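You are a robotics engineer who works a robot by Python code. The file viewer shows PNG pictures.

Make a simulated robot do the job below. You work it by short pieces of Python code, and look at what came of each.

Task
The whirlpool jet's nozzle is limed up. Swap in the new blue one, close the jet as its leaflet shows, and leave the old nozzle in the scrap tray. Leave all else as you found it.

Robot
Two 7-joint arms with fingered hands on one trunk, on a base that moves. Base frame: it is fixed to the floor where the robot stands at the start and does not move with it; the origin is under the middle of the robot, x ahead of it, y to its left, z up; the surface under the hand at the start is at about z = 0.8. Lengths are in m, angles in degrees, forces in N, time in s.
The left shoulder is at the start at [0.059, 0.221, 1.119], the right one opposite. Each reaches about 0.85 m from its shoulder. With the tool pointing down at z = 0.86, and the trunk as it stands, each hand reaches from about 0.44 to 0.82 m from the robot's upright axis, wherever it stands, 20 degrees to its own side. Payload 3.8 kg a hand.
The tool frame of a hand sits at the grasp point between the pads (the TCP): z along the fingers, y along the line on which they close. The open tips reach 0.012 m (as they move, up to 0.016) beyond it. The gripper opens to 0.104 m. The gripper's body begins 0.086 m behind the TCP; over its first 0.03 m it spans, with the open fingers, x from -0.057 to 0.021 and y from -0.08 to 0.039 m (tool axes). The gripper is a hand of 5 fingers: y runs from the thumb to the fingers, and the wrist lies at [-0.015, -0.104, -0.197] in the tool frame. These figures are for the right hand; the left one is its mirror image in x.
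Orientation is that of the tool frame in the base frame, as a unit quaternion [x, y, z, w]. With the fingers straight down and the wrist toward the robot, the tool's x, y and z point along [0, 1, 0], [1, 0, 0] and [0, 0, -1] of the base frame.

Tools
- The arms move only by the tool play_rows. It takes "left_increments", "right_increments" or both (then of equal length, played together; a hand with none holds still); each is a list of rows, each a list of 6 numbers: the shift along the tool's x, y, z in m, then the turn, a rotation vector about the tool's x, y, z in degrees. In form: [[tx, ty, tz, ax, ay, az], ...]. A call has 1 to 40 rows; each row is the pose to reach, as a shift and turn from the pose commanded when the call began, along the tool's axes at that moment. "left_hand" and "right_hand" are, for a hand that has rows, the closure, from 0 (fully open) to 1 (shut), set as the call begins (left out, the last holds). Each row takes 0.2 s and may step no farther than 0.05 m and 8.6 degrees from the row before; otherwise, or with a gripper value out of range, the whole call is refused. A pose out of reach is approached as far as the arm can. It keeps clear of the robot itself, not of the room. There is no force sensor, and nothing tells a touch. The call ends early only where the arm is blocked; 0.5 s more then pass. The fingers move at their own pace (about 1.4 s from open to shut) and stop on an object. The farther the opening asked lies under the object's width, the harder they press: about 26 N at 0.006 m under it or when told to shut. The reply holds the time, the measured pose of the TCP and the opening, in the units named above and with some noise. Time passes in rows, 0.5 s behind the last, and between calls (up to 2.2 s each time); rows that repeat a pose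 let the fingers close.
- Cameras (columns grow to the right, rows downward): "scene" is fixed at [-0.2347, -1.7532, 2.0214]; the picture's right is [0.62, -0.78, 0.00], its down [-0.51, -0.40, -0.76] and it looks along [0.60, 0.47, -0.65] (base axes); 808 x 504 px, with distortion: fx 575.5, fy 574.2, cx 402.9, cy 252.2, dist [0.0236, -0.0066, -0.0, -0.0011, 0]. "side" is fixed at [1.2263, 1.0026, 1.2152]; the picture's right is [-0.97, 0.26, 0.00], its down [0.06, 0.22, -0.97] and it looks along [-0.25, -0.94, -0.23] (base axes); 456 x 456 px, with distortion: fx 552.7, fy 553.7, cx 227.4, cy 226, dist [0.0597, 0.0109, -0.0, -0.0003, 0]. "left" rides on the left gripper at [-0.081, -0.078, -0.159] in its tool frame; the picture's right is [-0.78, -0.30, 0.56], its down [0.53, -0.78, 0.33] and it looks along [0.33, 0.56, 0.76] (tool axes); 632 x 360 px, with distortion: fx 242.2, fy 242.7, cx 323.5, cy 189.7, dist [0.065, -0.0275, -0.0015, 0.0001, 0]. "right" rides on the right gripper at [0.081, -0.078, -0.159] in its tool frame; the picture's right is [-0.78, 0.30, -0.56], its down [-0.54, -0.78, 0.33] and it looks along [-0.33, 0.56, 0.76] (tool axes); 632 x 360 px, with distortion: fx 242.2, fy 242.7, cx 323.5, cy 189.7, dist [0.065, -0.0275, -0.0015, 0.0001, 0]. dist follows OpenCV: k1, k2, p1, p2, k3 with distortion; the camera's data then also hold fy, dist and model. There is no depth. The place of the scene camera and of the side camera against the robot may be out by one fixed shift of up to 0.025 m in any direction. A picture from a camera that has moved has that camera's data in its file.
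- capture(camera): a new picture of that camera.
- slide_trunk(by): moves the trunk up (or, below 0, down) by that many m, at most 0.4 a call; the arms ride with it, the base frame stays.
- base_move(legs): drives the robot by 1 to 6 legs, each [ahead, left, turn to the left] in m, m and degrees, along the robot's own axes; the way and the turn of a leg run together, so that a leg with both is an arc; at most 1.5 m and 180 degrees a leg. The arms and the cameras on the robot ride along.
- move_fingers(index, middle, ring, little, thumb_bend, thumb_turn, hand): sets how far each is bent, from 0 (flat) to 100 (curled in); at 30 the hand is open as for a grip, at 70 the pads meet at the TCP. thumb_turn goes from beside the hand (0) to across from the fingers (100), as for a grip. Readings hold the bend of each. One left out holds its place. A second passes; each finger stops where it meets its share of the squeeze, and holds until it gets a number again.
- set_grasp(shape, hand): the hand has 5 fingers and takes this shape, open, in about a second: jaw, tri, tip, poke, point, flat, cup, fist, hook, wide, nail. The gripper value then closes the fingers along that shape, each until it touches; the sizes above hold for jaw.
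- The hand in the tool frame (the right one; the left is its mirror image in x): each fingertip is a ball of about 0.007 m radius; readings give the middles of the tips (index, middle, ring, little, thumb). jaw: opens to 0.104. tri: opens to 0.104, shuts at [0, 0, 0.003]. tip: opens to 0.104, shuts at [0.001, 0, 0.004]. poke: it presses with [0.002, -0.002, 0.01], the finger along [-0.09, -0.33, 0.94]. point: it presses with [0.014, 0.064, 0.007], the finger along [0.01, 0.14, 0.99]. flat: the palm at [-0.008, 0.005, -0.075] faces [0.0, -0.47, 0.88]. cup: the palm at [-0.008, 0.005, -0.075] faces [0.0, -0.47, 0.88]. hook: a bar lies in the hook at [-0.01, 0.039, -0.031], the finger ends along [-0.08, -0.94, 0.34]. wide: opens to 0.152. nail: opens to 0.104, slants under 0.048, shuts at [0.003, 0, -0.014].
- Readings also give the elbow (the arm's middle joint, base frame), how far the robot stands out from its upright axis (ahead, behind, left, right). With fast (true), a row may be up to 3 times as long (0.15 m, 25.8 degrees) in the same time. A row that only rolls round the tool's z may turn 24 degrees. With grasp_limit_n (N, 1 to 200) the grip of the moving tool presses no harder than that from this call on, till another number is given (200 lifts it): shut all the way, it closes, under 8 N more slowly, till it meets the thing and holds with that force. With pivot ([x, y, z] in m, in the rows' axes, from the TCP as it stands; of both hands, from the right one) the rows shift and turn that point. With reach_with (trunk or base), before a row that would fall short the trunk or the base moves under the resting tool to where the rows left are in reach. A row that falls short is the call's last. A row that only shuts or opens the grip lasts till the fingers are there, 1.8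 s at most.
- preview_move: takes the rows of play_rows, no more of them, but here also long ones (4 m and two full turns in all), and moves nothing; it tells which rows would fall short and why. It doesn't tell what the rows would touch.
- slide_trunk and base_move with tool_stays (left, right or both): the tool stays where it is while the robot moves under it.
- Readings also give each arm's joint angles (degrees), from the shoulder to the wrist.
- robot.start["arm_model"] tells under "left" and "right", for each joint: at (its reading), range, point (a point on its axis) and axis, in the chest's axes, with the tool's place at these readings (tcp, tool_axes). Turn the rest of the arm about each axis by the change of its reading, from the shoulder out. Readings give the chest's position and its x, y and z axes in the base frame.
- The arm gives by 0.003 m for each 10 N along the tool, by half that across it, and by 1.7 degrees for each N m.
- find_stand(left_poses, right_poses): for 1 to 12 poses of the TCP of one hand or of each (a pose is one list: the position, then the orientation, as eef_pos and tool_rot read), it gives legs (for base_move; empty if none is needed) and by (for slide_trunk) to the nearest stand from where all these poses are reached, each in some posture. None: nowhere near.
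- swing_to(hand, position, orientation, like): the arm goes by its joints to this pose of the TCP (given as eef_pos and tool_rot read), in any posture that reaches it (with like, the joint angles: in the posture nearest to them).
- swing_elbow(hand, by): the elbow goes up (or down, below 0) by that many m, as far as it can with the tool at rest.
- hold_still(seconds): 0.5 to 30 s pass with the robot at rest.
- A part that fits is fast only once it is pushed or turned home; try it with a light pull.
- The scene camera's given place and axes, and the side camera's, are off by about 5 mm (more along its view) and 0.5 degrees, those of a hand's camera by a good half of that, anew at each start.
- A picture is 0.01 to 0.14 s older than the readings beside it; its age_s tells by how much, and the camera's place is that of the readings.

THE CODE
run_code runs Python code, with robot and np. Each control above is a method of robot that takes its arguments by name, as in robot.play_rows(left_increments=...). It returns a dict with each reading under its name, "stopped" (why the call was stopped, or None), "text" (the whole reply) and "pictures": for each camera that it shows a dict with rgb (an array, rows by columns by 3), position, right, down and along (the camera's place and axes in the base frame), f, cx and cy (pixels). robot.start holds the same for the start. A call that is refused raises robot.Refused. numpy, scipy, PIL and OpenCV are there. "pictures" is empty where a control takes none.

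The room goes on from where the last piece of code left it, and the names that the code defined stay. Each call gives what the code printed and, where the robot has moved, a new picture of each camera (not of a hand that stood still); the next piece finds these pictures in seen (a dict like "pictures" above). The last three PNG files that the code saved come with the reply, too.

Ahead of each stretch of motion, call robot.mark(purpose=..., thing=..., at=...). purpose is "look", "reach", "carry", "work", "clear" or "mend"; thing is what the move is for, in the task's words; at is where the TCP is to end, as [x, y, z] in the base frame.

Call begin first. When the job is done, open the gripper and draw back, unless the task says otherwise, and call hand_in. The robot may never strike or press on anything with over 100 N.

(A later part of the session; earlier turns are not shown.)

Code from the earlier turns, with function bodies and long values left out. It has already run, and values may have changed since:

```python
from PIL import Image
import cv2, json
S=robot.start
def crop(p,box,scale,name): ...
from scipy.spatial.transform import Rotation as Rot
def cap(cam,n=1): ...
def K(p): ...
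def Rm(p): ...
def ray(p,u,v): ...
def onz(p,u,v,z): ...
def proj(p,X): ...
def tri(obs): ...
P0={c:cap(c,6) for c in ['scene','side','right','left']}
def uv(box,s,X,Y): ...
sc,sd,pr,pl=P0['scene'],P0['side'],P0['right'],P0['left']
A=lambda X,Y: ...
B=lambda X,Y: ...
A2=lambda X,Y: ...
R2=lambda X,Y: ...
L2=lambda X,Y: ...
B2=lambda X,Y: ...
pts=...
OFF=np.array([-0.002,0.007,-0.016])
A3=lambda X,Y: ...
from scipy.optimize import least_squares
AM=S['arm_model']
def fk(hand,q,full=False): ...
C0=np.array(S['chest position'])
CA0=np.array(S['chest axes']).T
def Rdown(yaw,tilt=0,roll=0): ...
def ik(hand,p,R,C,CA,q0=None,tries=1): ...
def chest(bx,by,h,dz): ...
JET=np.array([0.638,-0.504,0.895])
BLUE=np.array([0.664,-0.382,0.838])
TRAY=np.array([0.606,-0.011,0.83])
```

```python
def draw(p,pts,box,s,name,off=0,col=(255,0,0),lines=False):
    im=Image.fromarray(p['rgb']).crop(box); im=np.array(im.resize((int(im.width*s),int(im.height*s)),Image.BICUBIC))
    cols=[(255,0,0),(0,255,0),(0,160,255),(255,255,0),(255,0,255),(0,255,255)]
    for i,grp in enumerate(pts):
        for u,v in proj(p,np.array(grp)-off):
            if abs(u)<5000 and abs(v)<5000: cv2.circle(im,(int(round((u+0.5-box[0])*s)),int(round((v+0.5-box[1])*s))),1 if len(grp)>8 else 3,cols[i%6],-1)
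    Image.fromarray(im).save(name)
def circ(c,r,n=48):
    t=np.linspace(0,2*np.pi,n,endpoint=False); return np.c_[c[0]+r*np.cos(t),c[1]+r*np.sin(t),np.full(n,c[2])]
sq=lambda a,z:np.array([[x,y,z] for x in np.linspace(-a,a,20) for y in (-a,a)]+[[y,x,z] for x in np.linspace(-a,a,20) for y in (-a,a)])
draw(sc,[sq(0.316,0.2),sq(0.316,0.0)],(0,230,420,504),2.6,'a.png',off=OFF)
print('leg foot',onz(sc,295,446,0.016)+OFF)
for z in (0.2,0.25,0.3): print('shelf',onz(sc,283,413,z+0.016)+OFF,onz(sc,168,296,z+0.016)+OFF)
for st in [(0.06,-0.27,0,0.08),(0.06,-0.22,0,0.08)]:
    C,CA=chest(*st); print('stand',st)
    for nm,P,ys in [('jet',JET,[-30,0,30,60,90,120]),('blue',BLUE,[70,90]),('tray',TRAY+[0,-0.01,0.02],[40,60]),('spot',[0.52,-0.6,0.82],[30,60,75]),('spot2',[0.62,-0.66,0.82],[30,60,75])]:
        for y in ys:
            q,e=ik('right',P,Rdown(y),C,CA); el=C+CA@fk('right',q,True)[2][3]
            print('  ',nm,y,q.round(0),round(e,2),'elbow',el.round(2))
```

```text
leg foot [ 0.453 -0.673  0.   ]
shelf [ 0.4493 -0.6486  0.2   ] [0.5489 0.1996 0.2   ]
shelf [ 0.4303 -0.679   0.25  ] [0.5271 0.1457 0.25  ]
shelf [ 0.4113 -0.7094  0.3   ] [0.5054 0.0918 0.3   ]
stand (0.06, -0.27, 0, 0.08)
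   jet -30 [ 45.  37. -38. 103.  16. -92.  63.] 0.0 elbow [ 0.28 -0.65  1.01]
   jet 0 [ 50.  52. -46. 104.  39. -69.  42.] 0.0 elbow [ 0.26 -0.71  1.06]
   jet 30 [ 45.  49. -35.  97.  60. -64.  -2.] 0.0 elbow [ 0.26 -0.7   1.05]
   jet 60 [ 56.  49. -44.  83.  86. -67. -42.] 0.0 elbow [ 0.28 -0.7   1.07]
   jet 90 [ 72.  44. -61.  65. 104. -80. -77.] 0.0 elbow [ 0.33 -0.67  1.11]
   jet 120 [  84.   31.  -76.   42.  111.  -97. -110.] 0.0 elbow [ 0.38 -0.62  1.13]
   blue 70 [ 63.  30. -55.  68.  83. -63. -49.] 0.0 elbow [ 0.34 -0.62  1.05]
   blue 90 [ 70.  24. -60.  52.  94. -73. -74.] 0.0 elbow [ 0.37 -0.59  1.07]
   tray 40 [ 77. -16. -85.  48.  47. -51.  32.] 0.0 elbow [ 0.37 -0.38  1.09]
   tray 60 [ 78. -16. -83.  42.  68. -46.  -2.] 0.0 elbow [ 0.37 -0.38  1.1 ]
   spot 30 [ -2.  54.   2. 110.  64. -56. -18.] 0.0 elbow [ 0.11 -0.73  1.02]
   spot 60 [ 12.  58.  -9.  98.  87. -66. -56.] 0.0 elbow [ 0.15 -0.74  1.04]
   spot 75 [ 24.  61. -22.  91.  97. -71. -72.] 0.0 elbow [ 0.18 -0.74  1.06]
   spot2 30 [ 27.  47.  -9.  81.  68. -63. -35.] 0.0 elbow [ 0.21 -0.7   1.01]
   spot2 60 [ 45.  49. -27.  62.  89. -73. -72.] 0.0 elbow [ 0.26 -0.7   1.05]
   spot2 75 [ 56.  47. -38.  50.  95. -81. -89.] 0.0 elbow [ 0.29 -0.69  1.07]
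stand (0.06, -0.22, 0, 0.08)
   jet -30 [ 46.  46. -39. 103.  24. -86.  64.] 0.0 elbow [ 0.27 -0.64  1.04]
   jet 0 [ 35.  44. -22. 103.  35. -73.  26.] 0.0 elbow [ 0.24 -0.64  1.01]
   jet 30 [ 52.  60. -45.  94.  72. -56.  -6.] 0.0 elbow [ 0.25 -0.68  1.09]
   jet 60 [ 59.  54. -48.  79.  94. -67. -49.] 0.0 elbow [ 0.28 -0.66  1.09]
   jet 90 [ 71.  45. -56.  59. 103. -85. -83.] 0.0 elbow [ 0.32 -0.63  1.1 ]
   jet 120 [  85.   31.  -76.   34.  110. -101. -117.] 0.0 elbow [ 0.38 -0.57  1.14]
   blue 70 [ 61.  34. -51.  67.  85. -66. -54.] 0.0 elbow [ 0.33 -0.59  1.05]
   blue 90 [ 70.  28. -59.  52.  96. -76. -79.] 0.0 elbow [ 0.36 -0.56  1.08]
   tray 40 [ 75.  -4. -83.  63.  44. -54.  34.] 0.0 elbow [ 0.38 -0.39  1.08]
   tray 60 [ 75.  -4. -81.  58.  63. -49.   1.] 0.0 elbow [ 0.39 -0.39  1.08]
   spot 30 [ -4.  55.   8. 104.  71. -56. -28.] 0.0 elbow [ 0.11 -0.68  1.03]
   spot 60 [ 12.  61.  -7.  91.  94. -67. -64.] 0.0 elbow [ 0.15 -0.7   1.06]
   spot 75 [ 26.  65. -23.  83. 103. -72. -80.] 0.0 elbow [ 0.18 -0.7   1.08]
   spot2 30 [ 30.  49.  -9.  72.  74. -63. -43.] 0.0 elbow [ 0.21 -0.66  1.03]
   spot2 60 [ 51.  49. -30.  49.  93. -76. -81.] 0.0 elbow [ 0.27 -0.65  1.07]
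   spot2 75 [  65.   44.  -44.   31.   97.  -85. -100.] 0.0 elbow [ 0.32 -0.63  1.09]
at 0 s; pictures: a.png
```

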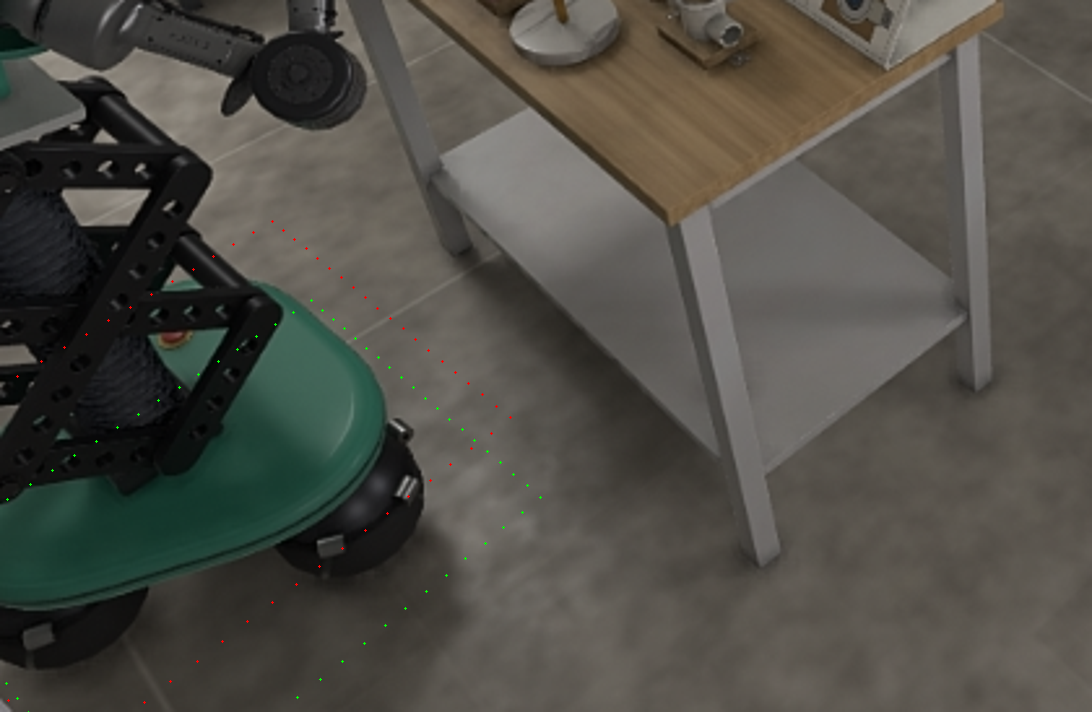

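```python
robot.mark(purpose='reach',thing='whirlpool jet',at=[0.488,-0.477,1.107])
r=robot.slide_trunk(by=0.08); print(r['stopped'],r['right_eef_pos'],r['left_eef_pos'],r['chest position'],r['chest axes'])
if r['stopped'] is None and r['right_eef_pos'][2]>1.08:
    r=robot.base_move(legs=[[0.06,-0.25,0]]); print(r['text'])
ST=r
```

```text
None [0.4291, -0.2256, 1.1048] [0.4769, 0.1919, 1.0704] [-0.0057, -0.001, 1.2074] [[0.9964, 0.0, -0.0849], [0.0, 1.0, 0.0], [0.0849, 0.0, 0.9964]]
time: 3.8
left_eef_pos: [0.5366, -0.0621, 1.0717]
left_tool_rot: [0.708, 0.706, 0.0, 0.0]
left_opening: 0.1036
left_shape: jaw
left_bend: [30.0, 30.0, 30.0, 30.0, 30.0, 97.0]
left_fingertips: [[-0.0065, 0.0582, 0.0037], [0.0111, 0.0592, 0.0042], [0.0285, 0.0594, -0.001], [0.043, 0.0571, -0.0187], [0.0001, -0.0593, 0.0019]]
left_joint angles: [44.2, 31.5, -17.9, 124.1, 33.5, -112.2, 33.4]
left_elbow: [0.2774, 0.1151, 1.0258]
right_eef_pos: [0.4898, -0.4801, 1.1061]
right_tool_rot: [0.706, 0.708, 0.0, 0.001]
right_opening: 0.1036
right_shape: jaw
right_bend: [30.0, 30.0, 30.0, 30.0, 30.0, 97.0]
right_fingertips: [[0.0059, 0.0576, 0.0032], [-0.0111, 0.0591, 0.0038], [-0.0272, 0.0592, -0.0002], [-0.0434, 0.0569, -0.0187], [-0.0003, -0.0599, 0.0023]]
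right_joint angles: [48.4, 52.3, -17.7, 132.2, 55.6, -108.2, 44.7]
right_elbow: [0.2438, -0.697, 1.0894]
trunk travel left (down, up): [-0.279, 0.178]
robot x, y, heading: [0.0628, -0.2519, 0.0]
stands out: [0.553, 0.365, 0.439, 0.527]
chest position: [0.0562, -0.2542, 1.2079]
chest axes: [[0.9964, 0.0001, -0.0848], [0.0, 1.0, 0.0012], [0.0848, -0.0012, 0.9964]]
at 4 s; pictures: scene, right, left, side
```

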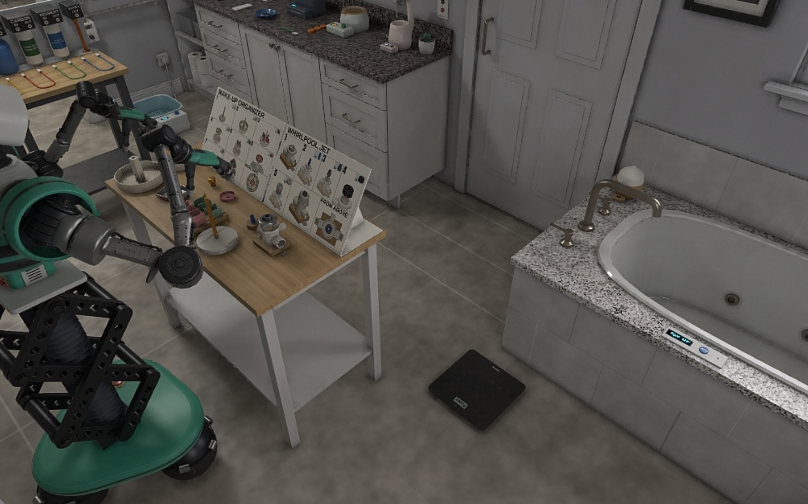

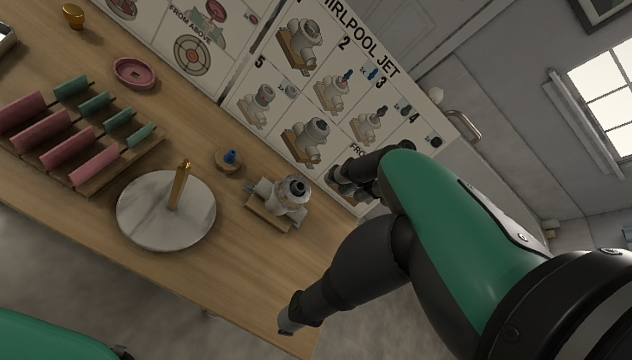

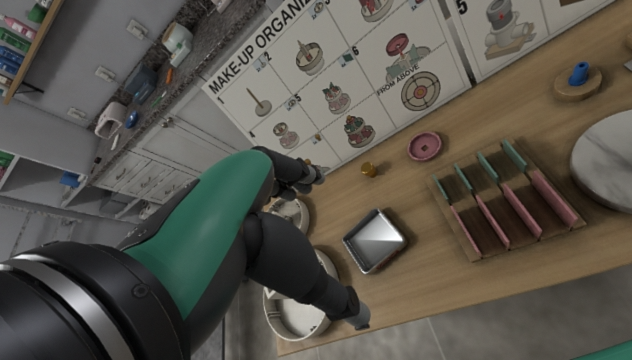

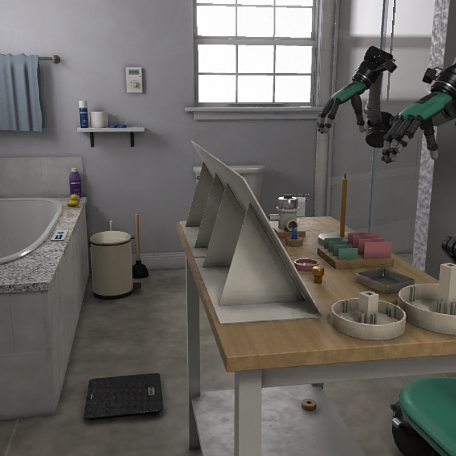

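```python
P1={c:cap(c,8) for c in ['right','left']}
crop(P1['right'],(205,135,325,245),9,'a.png')
def rectify(p,target,up,fov,size,name=None):
    o=np.array(p['position']); z=np.array(target)-o; z/=np.linalg.norm(z); x=np.cross(z,up); x/=np.linalg.norm(x); y=np.cross(z,x)
    f=size/2/np.tan(np.radians(fov/2)); uu,vv=np.meshgrid(np.arange(size)-size/2+.5,np.arange(size)-size/2+.5)
    D=(uu[...,None]*x+vv[...,None]*y)/f+z; c=D@Rm(p).T; a=c[...,0]/c[...,2]; b=c[...,1]/c[...,2]
    k1,k2,p1,p2,k3=p['dist']; r2=a*a+b*b; g=1+k1*r2+k2*r2*r2
    U=(a*g+2*p1*a*b+p2*(r2+2*a*a))*p['f']+p['cx']; V=(b*g+p1*(r2+2*b*b)+2*p2*a*b)*p['fy']+p['cy']
    im=cv2.remap(p['rgb'],U.astype(np.float32),V.astype(np.float32),cv2.INTER_CUBIC)
    q=dict(position=o,right=x,down=y,along=z,f=f,fy=f,cx=size/2-.5,cy=size/2-.5,dist=np.zeros(5),rgb=im)
    if name: Image.fromarray(im).save(name)
    return q
def gam(im,g=0.6): return (255*(im/255.)**g).astype(np.uint8)
q=rectify(P1['right'],[0.83,-0.50,0.94],[0,0,1],55,1200); Image.fromarray(gam(q['rgb'],0.7)).save('b.png')
```

```text
at 4 s; pictures: a.png, b.png
```

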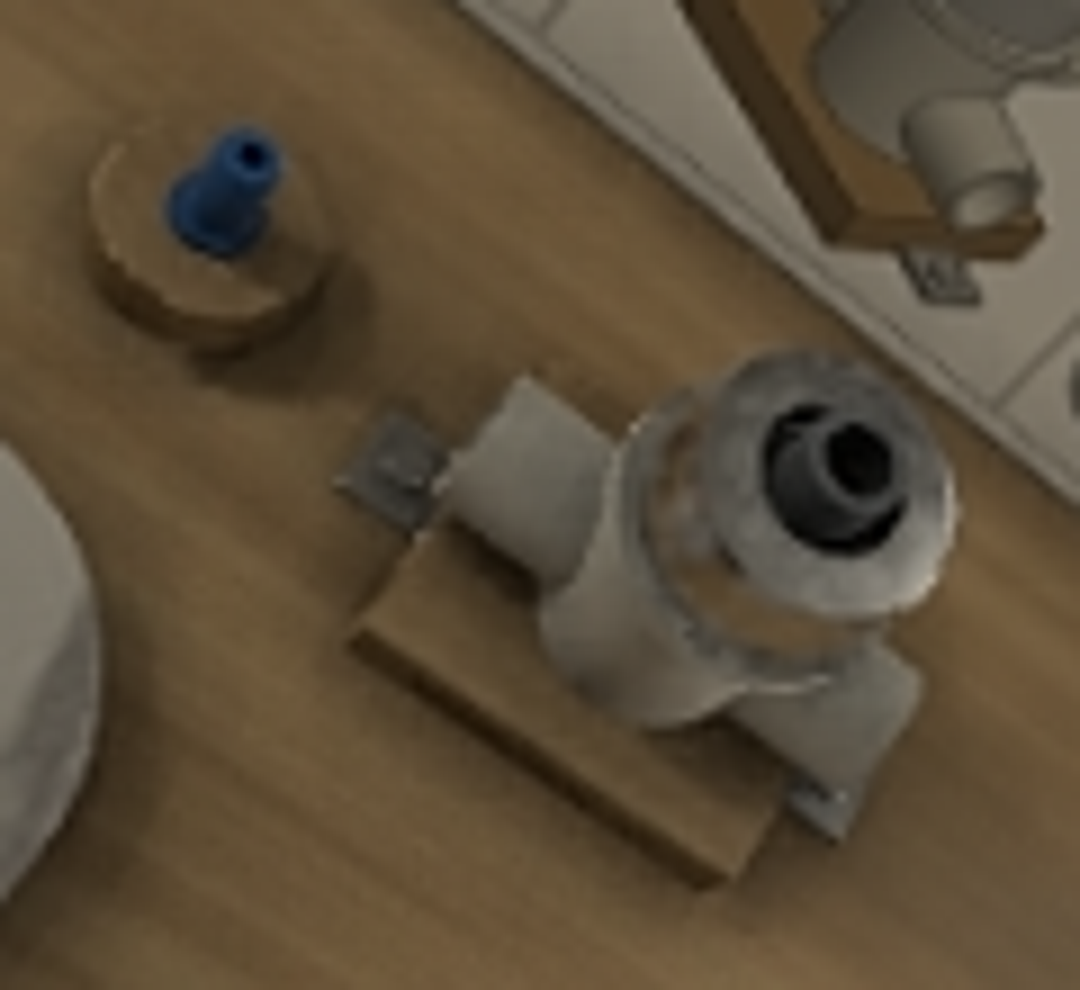

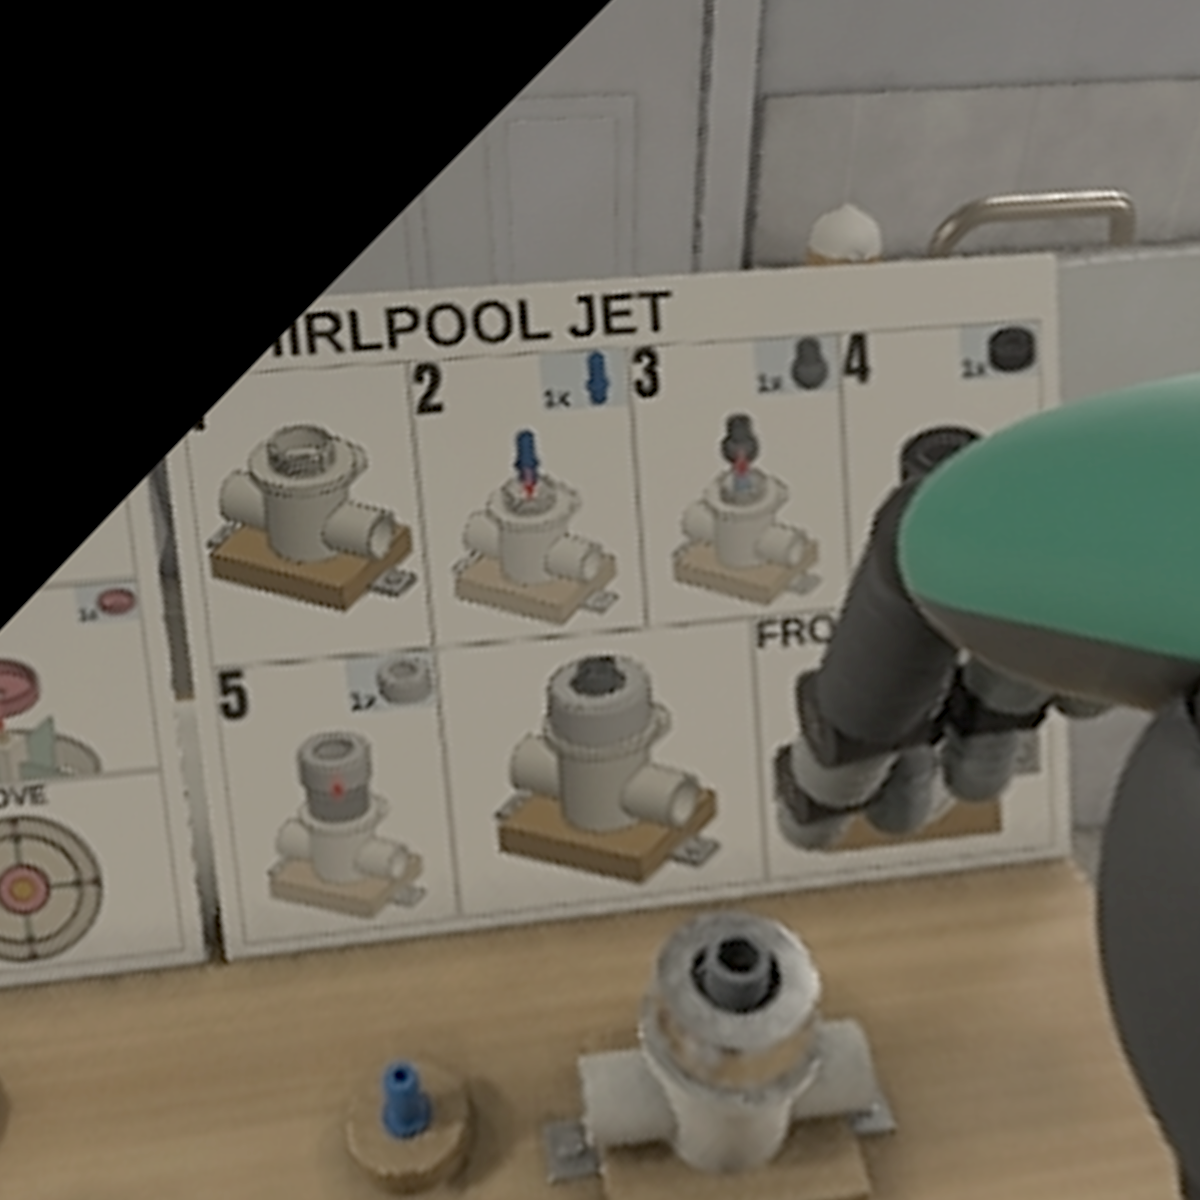

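```python
from scipy.spatial.transform import Slerp
def meas(r,h='right'): return np.array(r[h+'_eef_pos']),Rot.from_quat(r[h+'_tool_rot']).as_matrix()
CMD={h:meas(ST,h) for h in ['left','right']}
print('eyeball',tri([(P1['right'],*uv((205,135),9,858,460)),(dict(sc,position=sc['position']+OFF),*uv((235,200),14,450,220)),(dict(sd,position=sd['position']+OFF),*uv((262,185),14,364,148))]))
def path(start,wps,v=0.035,w=7.0,rnd=0.03,ease=2,n=None):
    # wps: list of (pos,R[,speed]); corners rounded, eased at both ends
    Ps=[start[0]]+[np.array(x[0],float) for x in wps]; Rs=[start[1]]+[x[1] for x in wps]; vs=[x[2] if len(x)>2 else v for x in wps]
    T=[0]
    for i in range(len(wps)):
        d=np.linalg.norm(Ps[i+1]-Ps[i]); a=np.degrees(Rot.from_matrix(Rs[i].T@Rs[i+1]).magnitude())
        T.append(T[-1]+max(d/vs[i],a/w,1e-3))
    T=np.array(T); Ps=np.array(Ps); sl=Slerp(T,Rot.from_matrix(Rs))
    N=n or int(np.ceil(T[-1]+ease-1e-6)); N=max(N,1); sc_=T[-1]/(N-ease) if N>ease else None
    out=[]
    for k in range(1,N+1):
        if sc_ is None or ease==0: ts=np.array([T[-1]*k/N])
        else: ts=np.clip((k-np.linspace(0,ease,21))*sc_,0,T[-1])
        p=np.array([np.interp(ts,T,Ps[:,j]).mean() for j in range(3)]); R=sl(np.clip(ts,0,T[-1])).mean().as_matrix()
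        out.append((p,R))
    return out
def rows(start,poses):
    p0,R0=start
    return [[float(x) for x in np.r_[R0.T@(p-p0),np.degrees(Rot.from_matrix(R0.T@R).as_rotvec())]] for p,R in poses]
def yawof(R): return np.degrees(np.arctan2(R[1,1],R[0,1]))
def report(r,h='right'):
    p,R=meas(r,h); e=np.degrees(Rot.from_matrix(R@CMD[h][1].T).as_rotvec())
    print(h,'t',r['time'],'stopped',r['stopped'],'pos',p,'err mm',((p-CMD[h][0])*1000).round(1),'rot err',e.round(1),'open',r[h+'_opening'],'bend',r[h+'_bend'],'q',r[h+'_joint angles'])
LOG=[]
def play(poses,hand=None,left=None,lhand=None,**kw):
    global ST
    a={}
    if poses is not None: a['right_increments']=rows(CMD['right'],poses)
    if left is not None: a['left_increments']=rows(CMD['left'],left)
    if hand is not None: a['right_hand']=float(hand)
    if lhand is not None: a['left_hand']=float(lhand)
    r=robot.play_rows(**a,**kw); ST=r; LOG.append({k:v for k,v in r.items() if k!='pictures'})
    if poses is not None: CMD['right']=poses[-1]; report(r)
    if left is not None: CMD['left']=left[-1]; report(r,'left')
    if r['stopped']: print(r['text'])
    return r
def go(wps,hand=None,v=0.035,w=7.0,ease=2,**kw): return play(path(CMD['right'],wps,v=v,w=w,ease=ease),hand=hand,**kw)
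def pv(wps):
    r=robot.preview_move(right_increments=rows(CMD['right'],path(CMD['right'],wps))); print(r['text'][:600])
Y=50
wp=[([0.625,-0.508,1.02],Rdown(Y)),([0.638,-0.504,0.965],Rdown(Y))]
pv(wp)
robot.mark(purpose='reach',thing='chrome trim of the whirlpool jet',at=[0.638,-0.504,0.965])
r=robot.set_grasp(shape='tri',hand='right'); print(r['right_fingertips'],r['right_bend'])
r=go(wp)
P2=cap('right',8)
rectify(P2,[0.638,-0.504,0.89],[0,0,1],40,1000,'a.png')
q=rectify(P2,[0.83,-0.45,0.94],[0,0,1],80,1300); Image.fromarray(gam(q['rgb'],0.7)).save('b.png')
```

```text
eyeball (array([ 0.6396, -0.5036,  0.9177]), [0.0032, 0.0023, 0.0053])
every row is in reach
right fingertips at the last pose, as now bent (base frame): [[0.67, -0.454, 0.962], [0.683, -0.464, 0.961], [0.696, -0.475, 0.965], [0.707, -0.487, 0.984], [0.599, -0.548, 0.964]]
[[0.0095, 0.0586, 0.0026], [-0.0085, 0.0594, 0.0039], [-0.025, -0.0072, -0.0519], [-0.0369, -0.0091, -0.0557], [-0.0003, -0.0599, 0.0023]] [31.0, 30.0, 93.0, 92.0, 30.0, 97.0]
right t 8.0 stopped None pos [ 0.6348 -0.5009  0.9658] err mm [-3.2  3.1  0.8] rot err [-0.2  0.2  0. ] open 0.1016 bend [31.0, 30.0, 95.0, 96.0, 30.0, 97.0] q [49.9, 42.1, -27.4, 84.0, 72.4, -79.2, -31.4]
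at 8 s; pictures: scene, right, side, a.png, b.png
```

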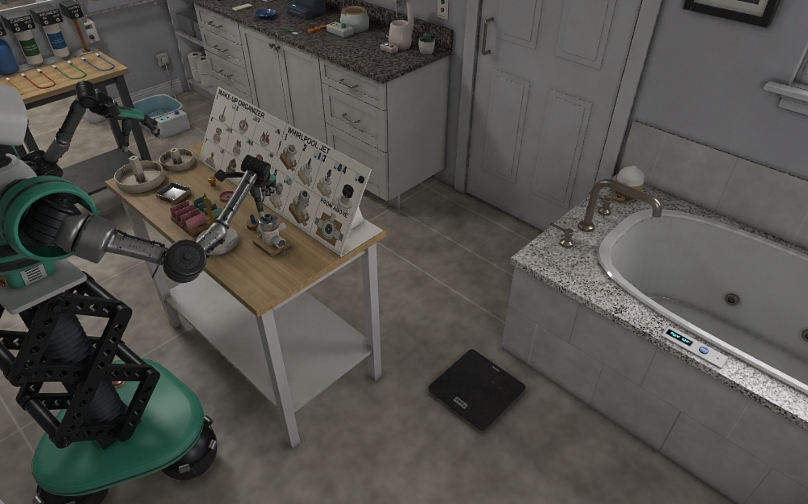

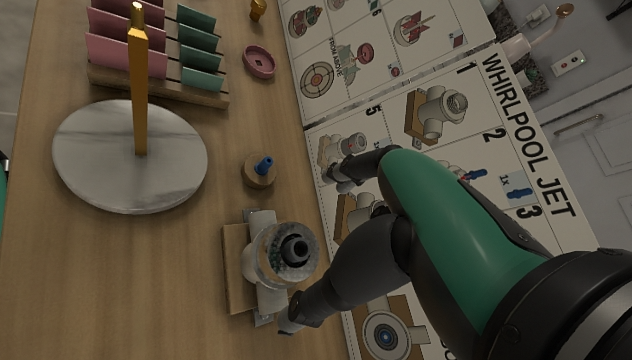

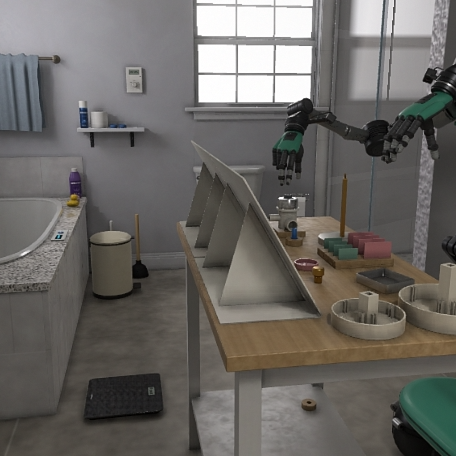

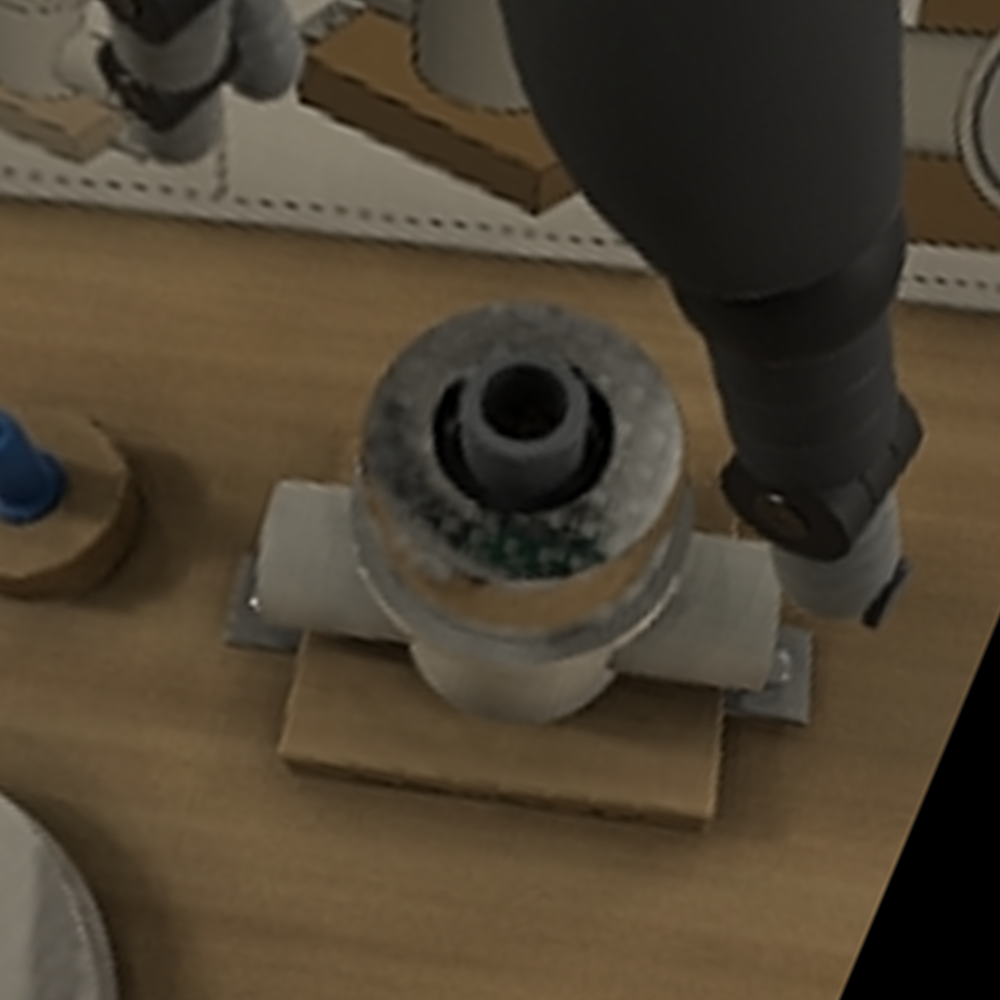

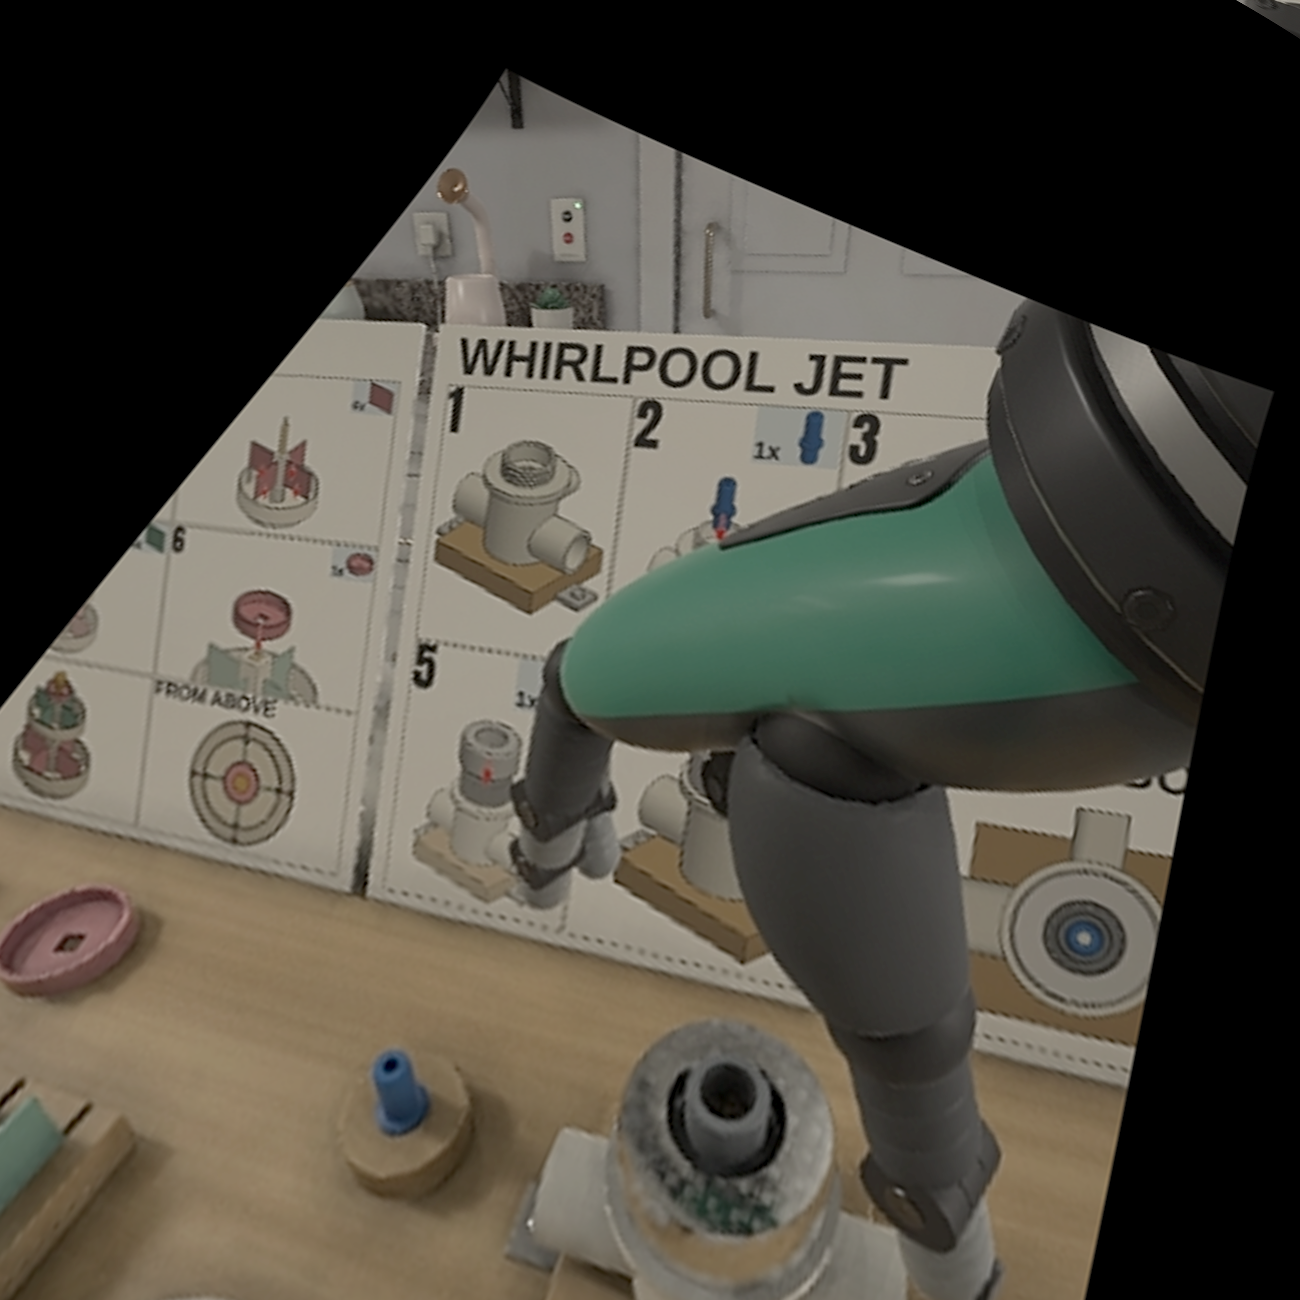

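```python
def cap(cam,n=6):
    ps=[robot.capture(camera=cam)['pictures'][cam] for _ in range(n)]
    p=dict(ps[-1]); p['rgb']=np.mean([q['rgb'].astype(float) for q in ps],0).round().astype(np.uint8)
    p['position']=np.mean([q['position'] for q in ps],0); p['psd']=np.std([q['position'] for q in ps],0)
    M=Rot.from_matrix([Rm(q) for q in ps]).mean().as_matrix(); p['right'],p['down'],p['along']=M
    return p
P2=cap('right',8); print(P2['position'],P2['psd'])
# camera in tool frame
def camtool(p,r,h='right'):
    t,R=meas(r,h); return R.T@(p['position']-t), Rm(p)@R
print(camtool(S['pictures']['right'],S)); print(camtool(P2,ST))
q1=rectify(P1['right'],[0.645,-0.46,0.87],[0,0,1],26,1000,'a.png')
q2=rectify(P2,[0.645,-0.46,0.87],[0,0,1],46,1000,'b.png')
crop(P2,(395,75,485,160),11,'c.png')
```

```text
[ 0.5235 -0.5102  1.1248] [0. 0. 0.]
(array([ 0.0806, -0.0787, -0.1597]), array([[-0.7766,  0.2976, -0.5554],
       [-0.535 , -0.777 ,  0.3319],
       [-0.3326,  0.5548,  0.7626]]))
(array([ 0.0794, -0.0794, -0.1586]), array([[-0.7749,  0.2943, -0.5594],
       [-0.5357, -0.7755,  0.3342],
       [-0.3355,  0.5586,  0.7586]]))
at 8 s; pictures: a.png, b.png, c.png
```

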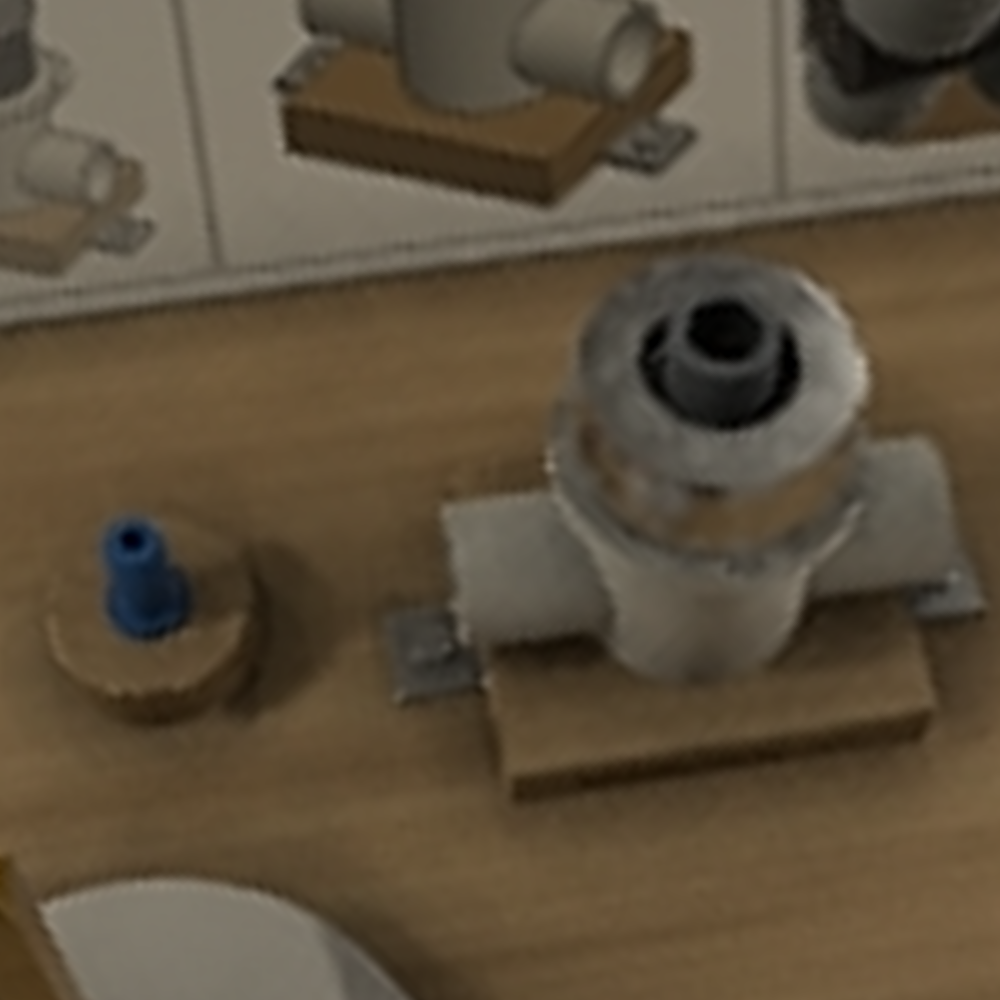

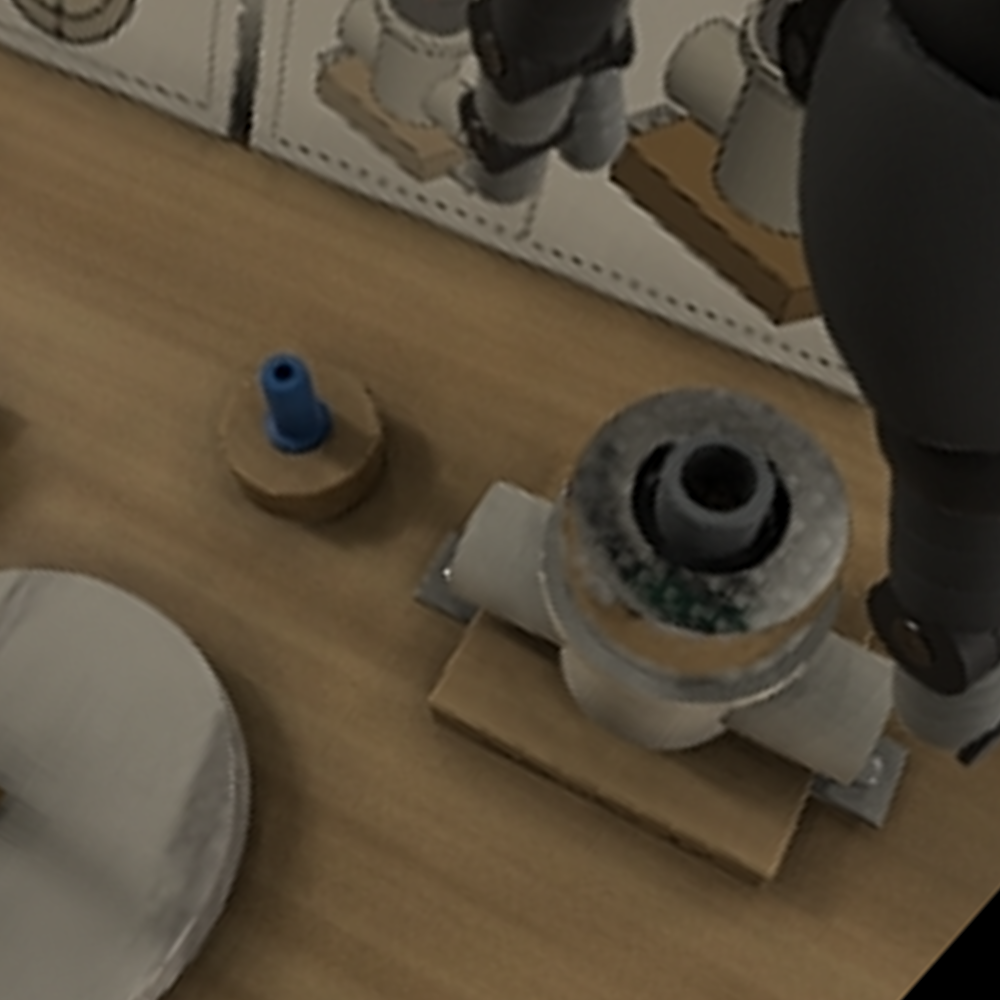

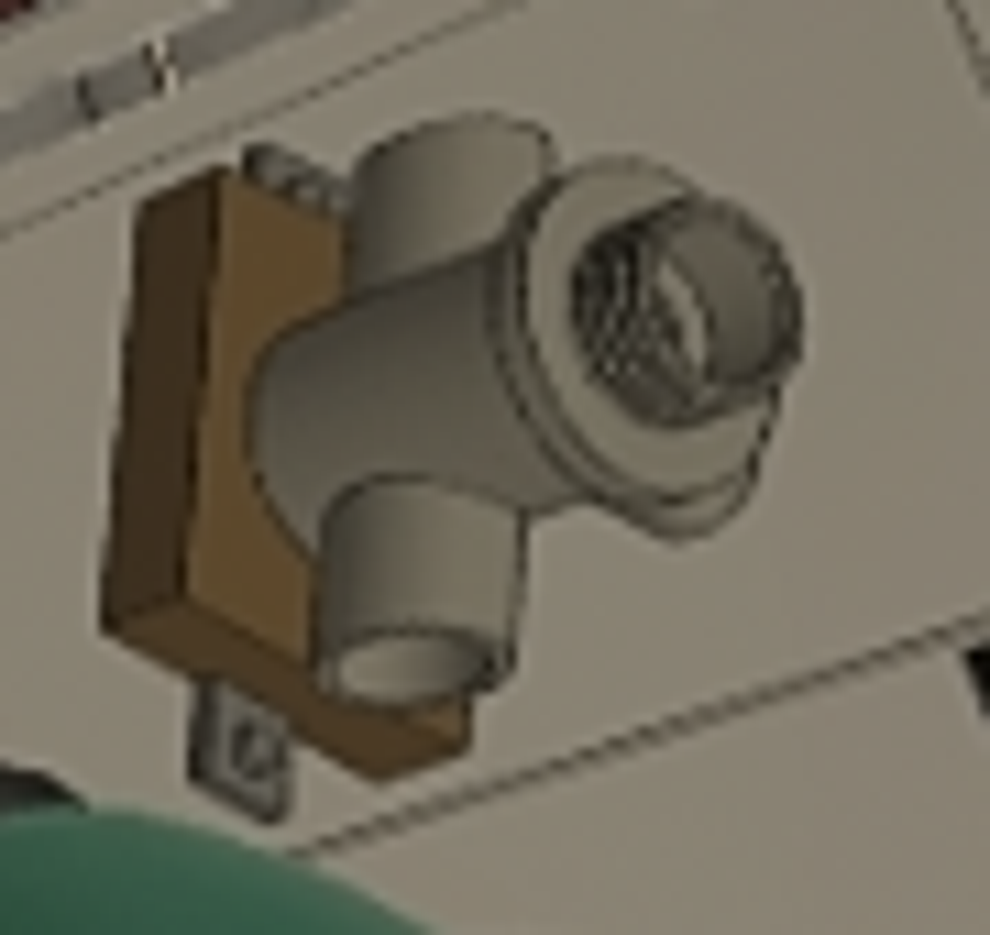

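```python
man={'eye':((724,324),(718,477)),'blue':((131,540),(284,372)),'bL':((511,779),(430,700)),'bR':((934,708),(773,872)),'plL':((396,700),(416,597)),'plR':((985,608),(879,826))}
for k,(a,b) in man.items(): print(k,tri([(q1,*a),(q2,*b)]))
# automatic matches on plane-warped pictures
def planewarp(p,o,ex,ey,W,H,res):
    uu,vv=np.meshgrid(np.arange(W),np.arange(H)); X=o+(uu[...,None]*ex+vv[...,None]*ey)*res
    c=(X-p['position'])@Rm(p).T; a=c[...,0]/c[...,2]; b=c[...,1]/c[...,2]
    k1,k2,p1,p2,k3=p['dist']; r2=a*a+b*b; g=1+k1*r2+k2*r2*r2
    U=(a*g+2*p1*a*b+p2*(r2+2*a*a))*p['f']+p['cx']; V=(b*g+p1*(r2+2*b*b)+2*p2*a*b)*p['fy']+p['cy']
    bad=(r2>3)|(c[...,2]<=0); U[bad]=-9; 
    return cv2.remap(p['rgb'],U.astype(np.float32),V.astype(np.float32),cv2.INTER_CUBIC),U,V
exT=np.array([0.992,-0.125,0]); eyT=np.array([0.125,0.992,0])
upL=np.array([0.8888,-0.7401,1.0696])+OFF-np.array([0.737,-0.7236,0.8]); upL-=eyT*(upL@eyT); upL/=np.linalg.norm(upL); print(upL)
oL=np.array([0.737,-0.7236,0.8])+eyT*0.85+upL*0.32
Ws=[planewarp(p,oL,-eyT,-upL,900,340,0.001) for p in (P0['right'],P1['right'],P2)]
Image.fromarray(np.vstack([gam(w[0]) for w in Ws])).save('a.png')
```

```text
eye (array([ 0.6474, -0.5076,  0.9126]), [0.0008, 0.0008])
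blue (array([ 0.674 , -0.3807,  0.8394]), [0.0001, 0.0001])
bL (array([ 0.6098, -0.4534,  0.8048]), [0.0002, 0.0002])
bR (array([ 0.6028, -0.5557,  0.8019]), [0.0005, 0.0005])
plL (array([ 0.6422, -0.4335,  0.7913]), [0.0004, 0.0004])
plR (array([ 0.6275, -0.5799,  0.7958]), [0.0009, 0.0009])
[ 0.5046 -0.0636  0.861 ]
at 8 s; pictures: a.png
```

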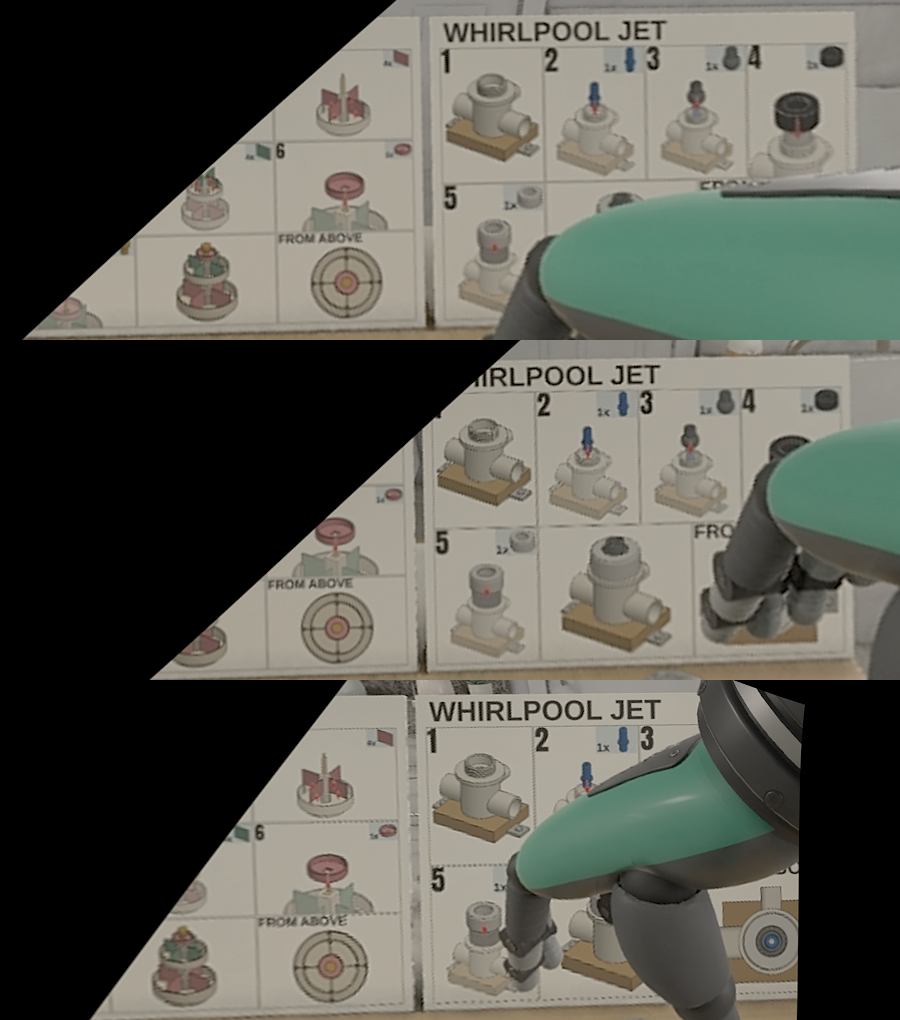

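```python
def unq(q,p,X,Y):
    o,d=ray(q,X,Y); return proj(p,o+d)[0]
VIEWS=[P0['right'],P1['right'],P2]
OBS=[] # list of dict view->uv
for k,(a,b) in man.items(): OBS.append({1:unq(q1,VIEWS[1],*a),2:unq(q2,VIEWS[2],*b)})
G=[cv2.GaussianBlur(cv2.cvtColor(w[0],cv2.COLOR_RGB2GRAY).astype(np.float32),(0,0),1.2) for w in Ws]
def match(Ga,Gb,x,y,h=16,s=26):
    t=Ga[y-h:y+h+1,x-h:x+h+1]; x0,y0=max(x-h-s,0),max(y-h-s,0); w=Gb[y0:y+h+s+1,x0:x+h+s+1]
    if t.shape!=(2*h+1,2*h+1) or t.min()<3: return None
    r=cv2.matchTemplate(w,t,cv2.TM_CCOEFF_NORMED); _,m,_,(i,j)=cv2.minMaxLoc(r)
    if m<0.88 or i in(0,r.shape[1]-1) or j in (0,r.shape[0]-1): return None
    dx=(r[j,i-1]-r[j,i+1])/(2*(r[j,i-1]-2*m+r[j,i+1])); dy=(r[j-1,i]-r[j+1,i])/(2*(r[j-1,i]-2*m+r[j+1,i]))
    return x0+i+dx+h,y0+j+dy+h
def samp(W,x,y): return np.array([cv2.getRectSubPix(W[k].astype(np.float32),(1,1),(float(x),float(y)))[0,0] for k in (1,2)],float)
fe=[(470,30),(520,30),(570,30),(640,30),(447,62),(551,62),(652,60),(754,58),(830,55),(630,60),(733,58),(490,90),(470,135),(515,130),(595,100),(697,95),(449,197),(528,197),(494,235),(345,100),(400,58),(345,187),(400,150),(281,152),(300,239),(340,239),(347,283),(205,280),(797,108),(590,150)]
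for x,y in fe:
    d={0:samp(Ws[0],x,y)}
    for v in (1,2):
        m=match(G[0],G[v],x,y)
        if m: d[v]=samp(Ws[v],*m)
    if len(d)>1: OBS.append(d)
print(len(OBS),[list(o) for o in OBS])
def corr(p,x):
    # x: shift and turn of the camera in its own axes
    M=Rm(p); q=dict(p); q['position']=p['position']+M.T@x[:3]; M2=Rot.from_rotvec(x[3:6]).as_matrix().T@M; q['right'],q['down'],q['along']=M2; return q
def res(x,views=None,obs=None,prior=True):
    V=[corr(p,x) for p in VIEWS]; out=[]
    for o in OBS:
        X,_=tri([(V[v],*o[v]) for v in o])
        for v in o: out+=list((proj(V[v],X)[0]-o[v])/0.3)
    return np.r_[out,x[:3]/0.003,x[3:]/np.radians(0.3)]
print('rms0',np.sqrt(np.mean(res(np.zeros(6))[:-6]**2))*0.3)
f=least_squares(res,np.zeros(6),loss='soft_l1',x_scale=0.003); XC=f.x
print(XC[:3]*1000,np.degrees(XC[3:]),'rms',np.sqrt(np.mean(f.fun[:-6]**2))*0.3, 'sd',np.sqrt(np.diag(np.linalg.inv(f.jac.T@f.jac)))*[1e3,1e3,1e3,57,57,57])
V=[corr(p,XC) for p in VIEWS]
for k,o in zip(man,OBS): print(k,tri([(V[v],*o[v]) for v in o]))
```

```text
35 [[1, 2], [1, 2], [1, 2], [1, 2], [1, 2], [1, 2], [0, 2], [0, 1, 2], [0, 1, 2], [0, 1, 2], [0, 2], [0, 1, 2], [0, 1, 2], [0, 1], [0, 1, 2], [0, 1, 2], [0, 1], [0, 1, 2], [0, 1, 2], [0, 1, 2], [0, 1], [0, 1], [0, 1, 2], [0, 1], [0, 1, 2], [0, 1, 2], [0, 1, 2], [0, 2], [0, 1, 2], [0, 1, 2], [0, 1, 2], [0, 1, 2], [0, 1, 2], [0, 1, 2], [0, 1]]
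rms0 2.185553020135472
[ 6.7788 -0.1479  2.8611] [ 0.4946 -0.5171 -0.0175] rms 2.195545286658961 sd [3.1581 1.7354 3.8922 0.1154 0.1148 0.0641]
eye (array([ 0.6486, -0.5064,  0.9207]), [0.0003, 0.0003])
blue (array([ 0.6755, -0.381 ,  0.8464]), [0.0002, 0.0002])
bL (array([ 0.6126, -0.4528,  0.8122]), [0.0006, 0.0006])
bR (array([ 0.6063, -0.5534,  0.8092]), [0.0002, 0.0002])
plL (array([ 0.6441, -0.4329,  0.7994]), [0.0002, 0.0002])
plR (array([ 0.6303, -0.5765,  0.8042]), [0.0002, 0.0002])
at 8 s; pictures: none, as the robot has not moved
```

```python
def oerr(o,V):
    X,_=tri([(V[v],*o[v]) for v in o]); return max(np.linalg.norm(proj(V[v],X)[0]-o[v]) for v in o)
print([round(oerr(o,V),1) for o in OBS])
OBS=[o for o in OBS if oerr(o,V)<1.0]
f=least_squares(res,XC,loss='soft_l1',x_scale=0.003); XC=f.x
print(XC[:3]*1000,np.degrees(XC[3:]),'rms',np.sqrt(np.mean(f.fun[:-6]**2))*0.3, 'sd',np.sqrt(np.diag(np.linalg.inv(f.jac.T@f.jac)))*[1e3,1e3,1e3,57,57,57])
V=[corr(p,XC) for p in VIEWS]
for k,o in zip(man,OBS): print(k,tri([(V[v],*o[v]) for v in o]))
t,R=meas(ST); tips=np.array(ST['right_fingertips'])@R.T+t
print('cam shift in tool',R.T@Rm(P2).T@XC[:3]*1000)
def sph(c,p,r=0.007):
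    d=c-p['position']; d/=np.linalg.norm(d); a=np.cross(d,[0,0,1.]); a/=np.linalg.norm(a); b=np.cross(d,a); t=np.linspace(0,6.28,30)
    return c+r*(np.cos(t)[:,None]*a+np.sin(t)[:,None]*b)
draw(P2,[np.vstack([sph(c,P2) for c in tips[[0,1,4]]])],(260,140,400,345),5.5,'a.png')
draw(V[2],[np.vstack([sph(c,P2) for c in tips[[0,1,4]]])],(260,140,400,345),5.5,'b.png')
```

```text
[np.float64(0.3), np.float64(0.2), np.float64(0.6), np.float64(0.2), np.float64(0.1), np.float64(0.2), np.float64(0.2), np.float64(0.1), np.float64(0.1), np.float64(0.2), np.float64(0.1), np.float64(0.1), np.float64(0.5), np.float64(0.1), np.float64(12.9), np.float64(0.2), np.float64(0.0), np.float64(0.1), np.float64(0.1), np.float64(0.2), np.float64(0.1), np.float64(0.0), np.float64(0.2), np.float64(0.0), np.float64(0.3), np.float64(9.3), np.float64(8.5), np.float64(0.1), np.float64(0.3), np.float64(15.2), np.float64(0.4), np.float64(0.3), np.float64(0.3), np.float64(9.7), np.float64(0.0)]
[ 4.0415 -1.2128  3.3899] [ 0.2653 -0.2493  0.0912] rms 0.10057726045784784 sd [3.1377 1.815  4.0476 0.1032 0.1014 0.059 ]
eye (array([ 0.6462, -0.5056,  0.9221]), [0.0006, 0.0006])
blue (array([ 0.6742, -0.3816,  0.8472]), [0.0001, 0.0001])
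bL (array([ 0.6112, -0.4527,  0.814 ]), [0.0006, 0.0006])
bR (array([ 0.6041, -0.5521,  0.8124]), [0.0002, 0.0002])
plL (array([ 0.6427, -0.4332,  0.8011]), [0.0002, 0.0002])
plR (array([ 0.6275, -0.5749,  0.8082]), [0.0001, 0.0001])
cam shift in tool [-3.6193  4.0234 -0.0947]
at 8 s; pictures: a.png, b.png
```

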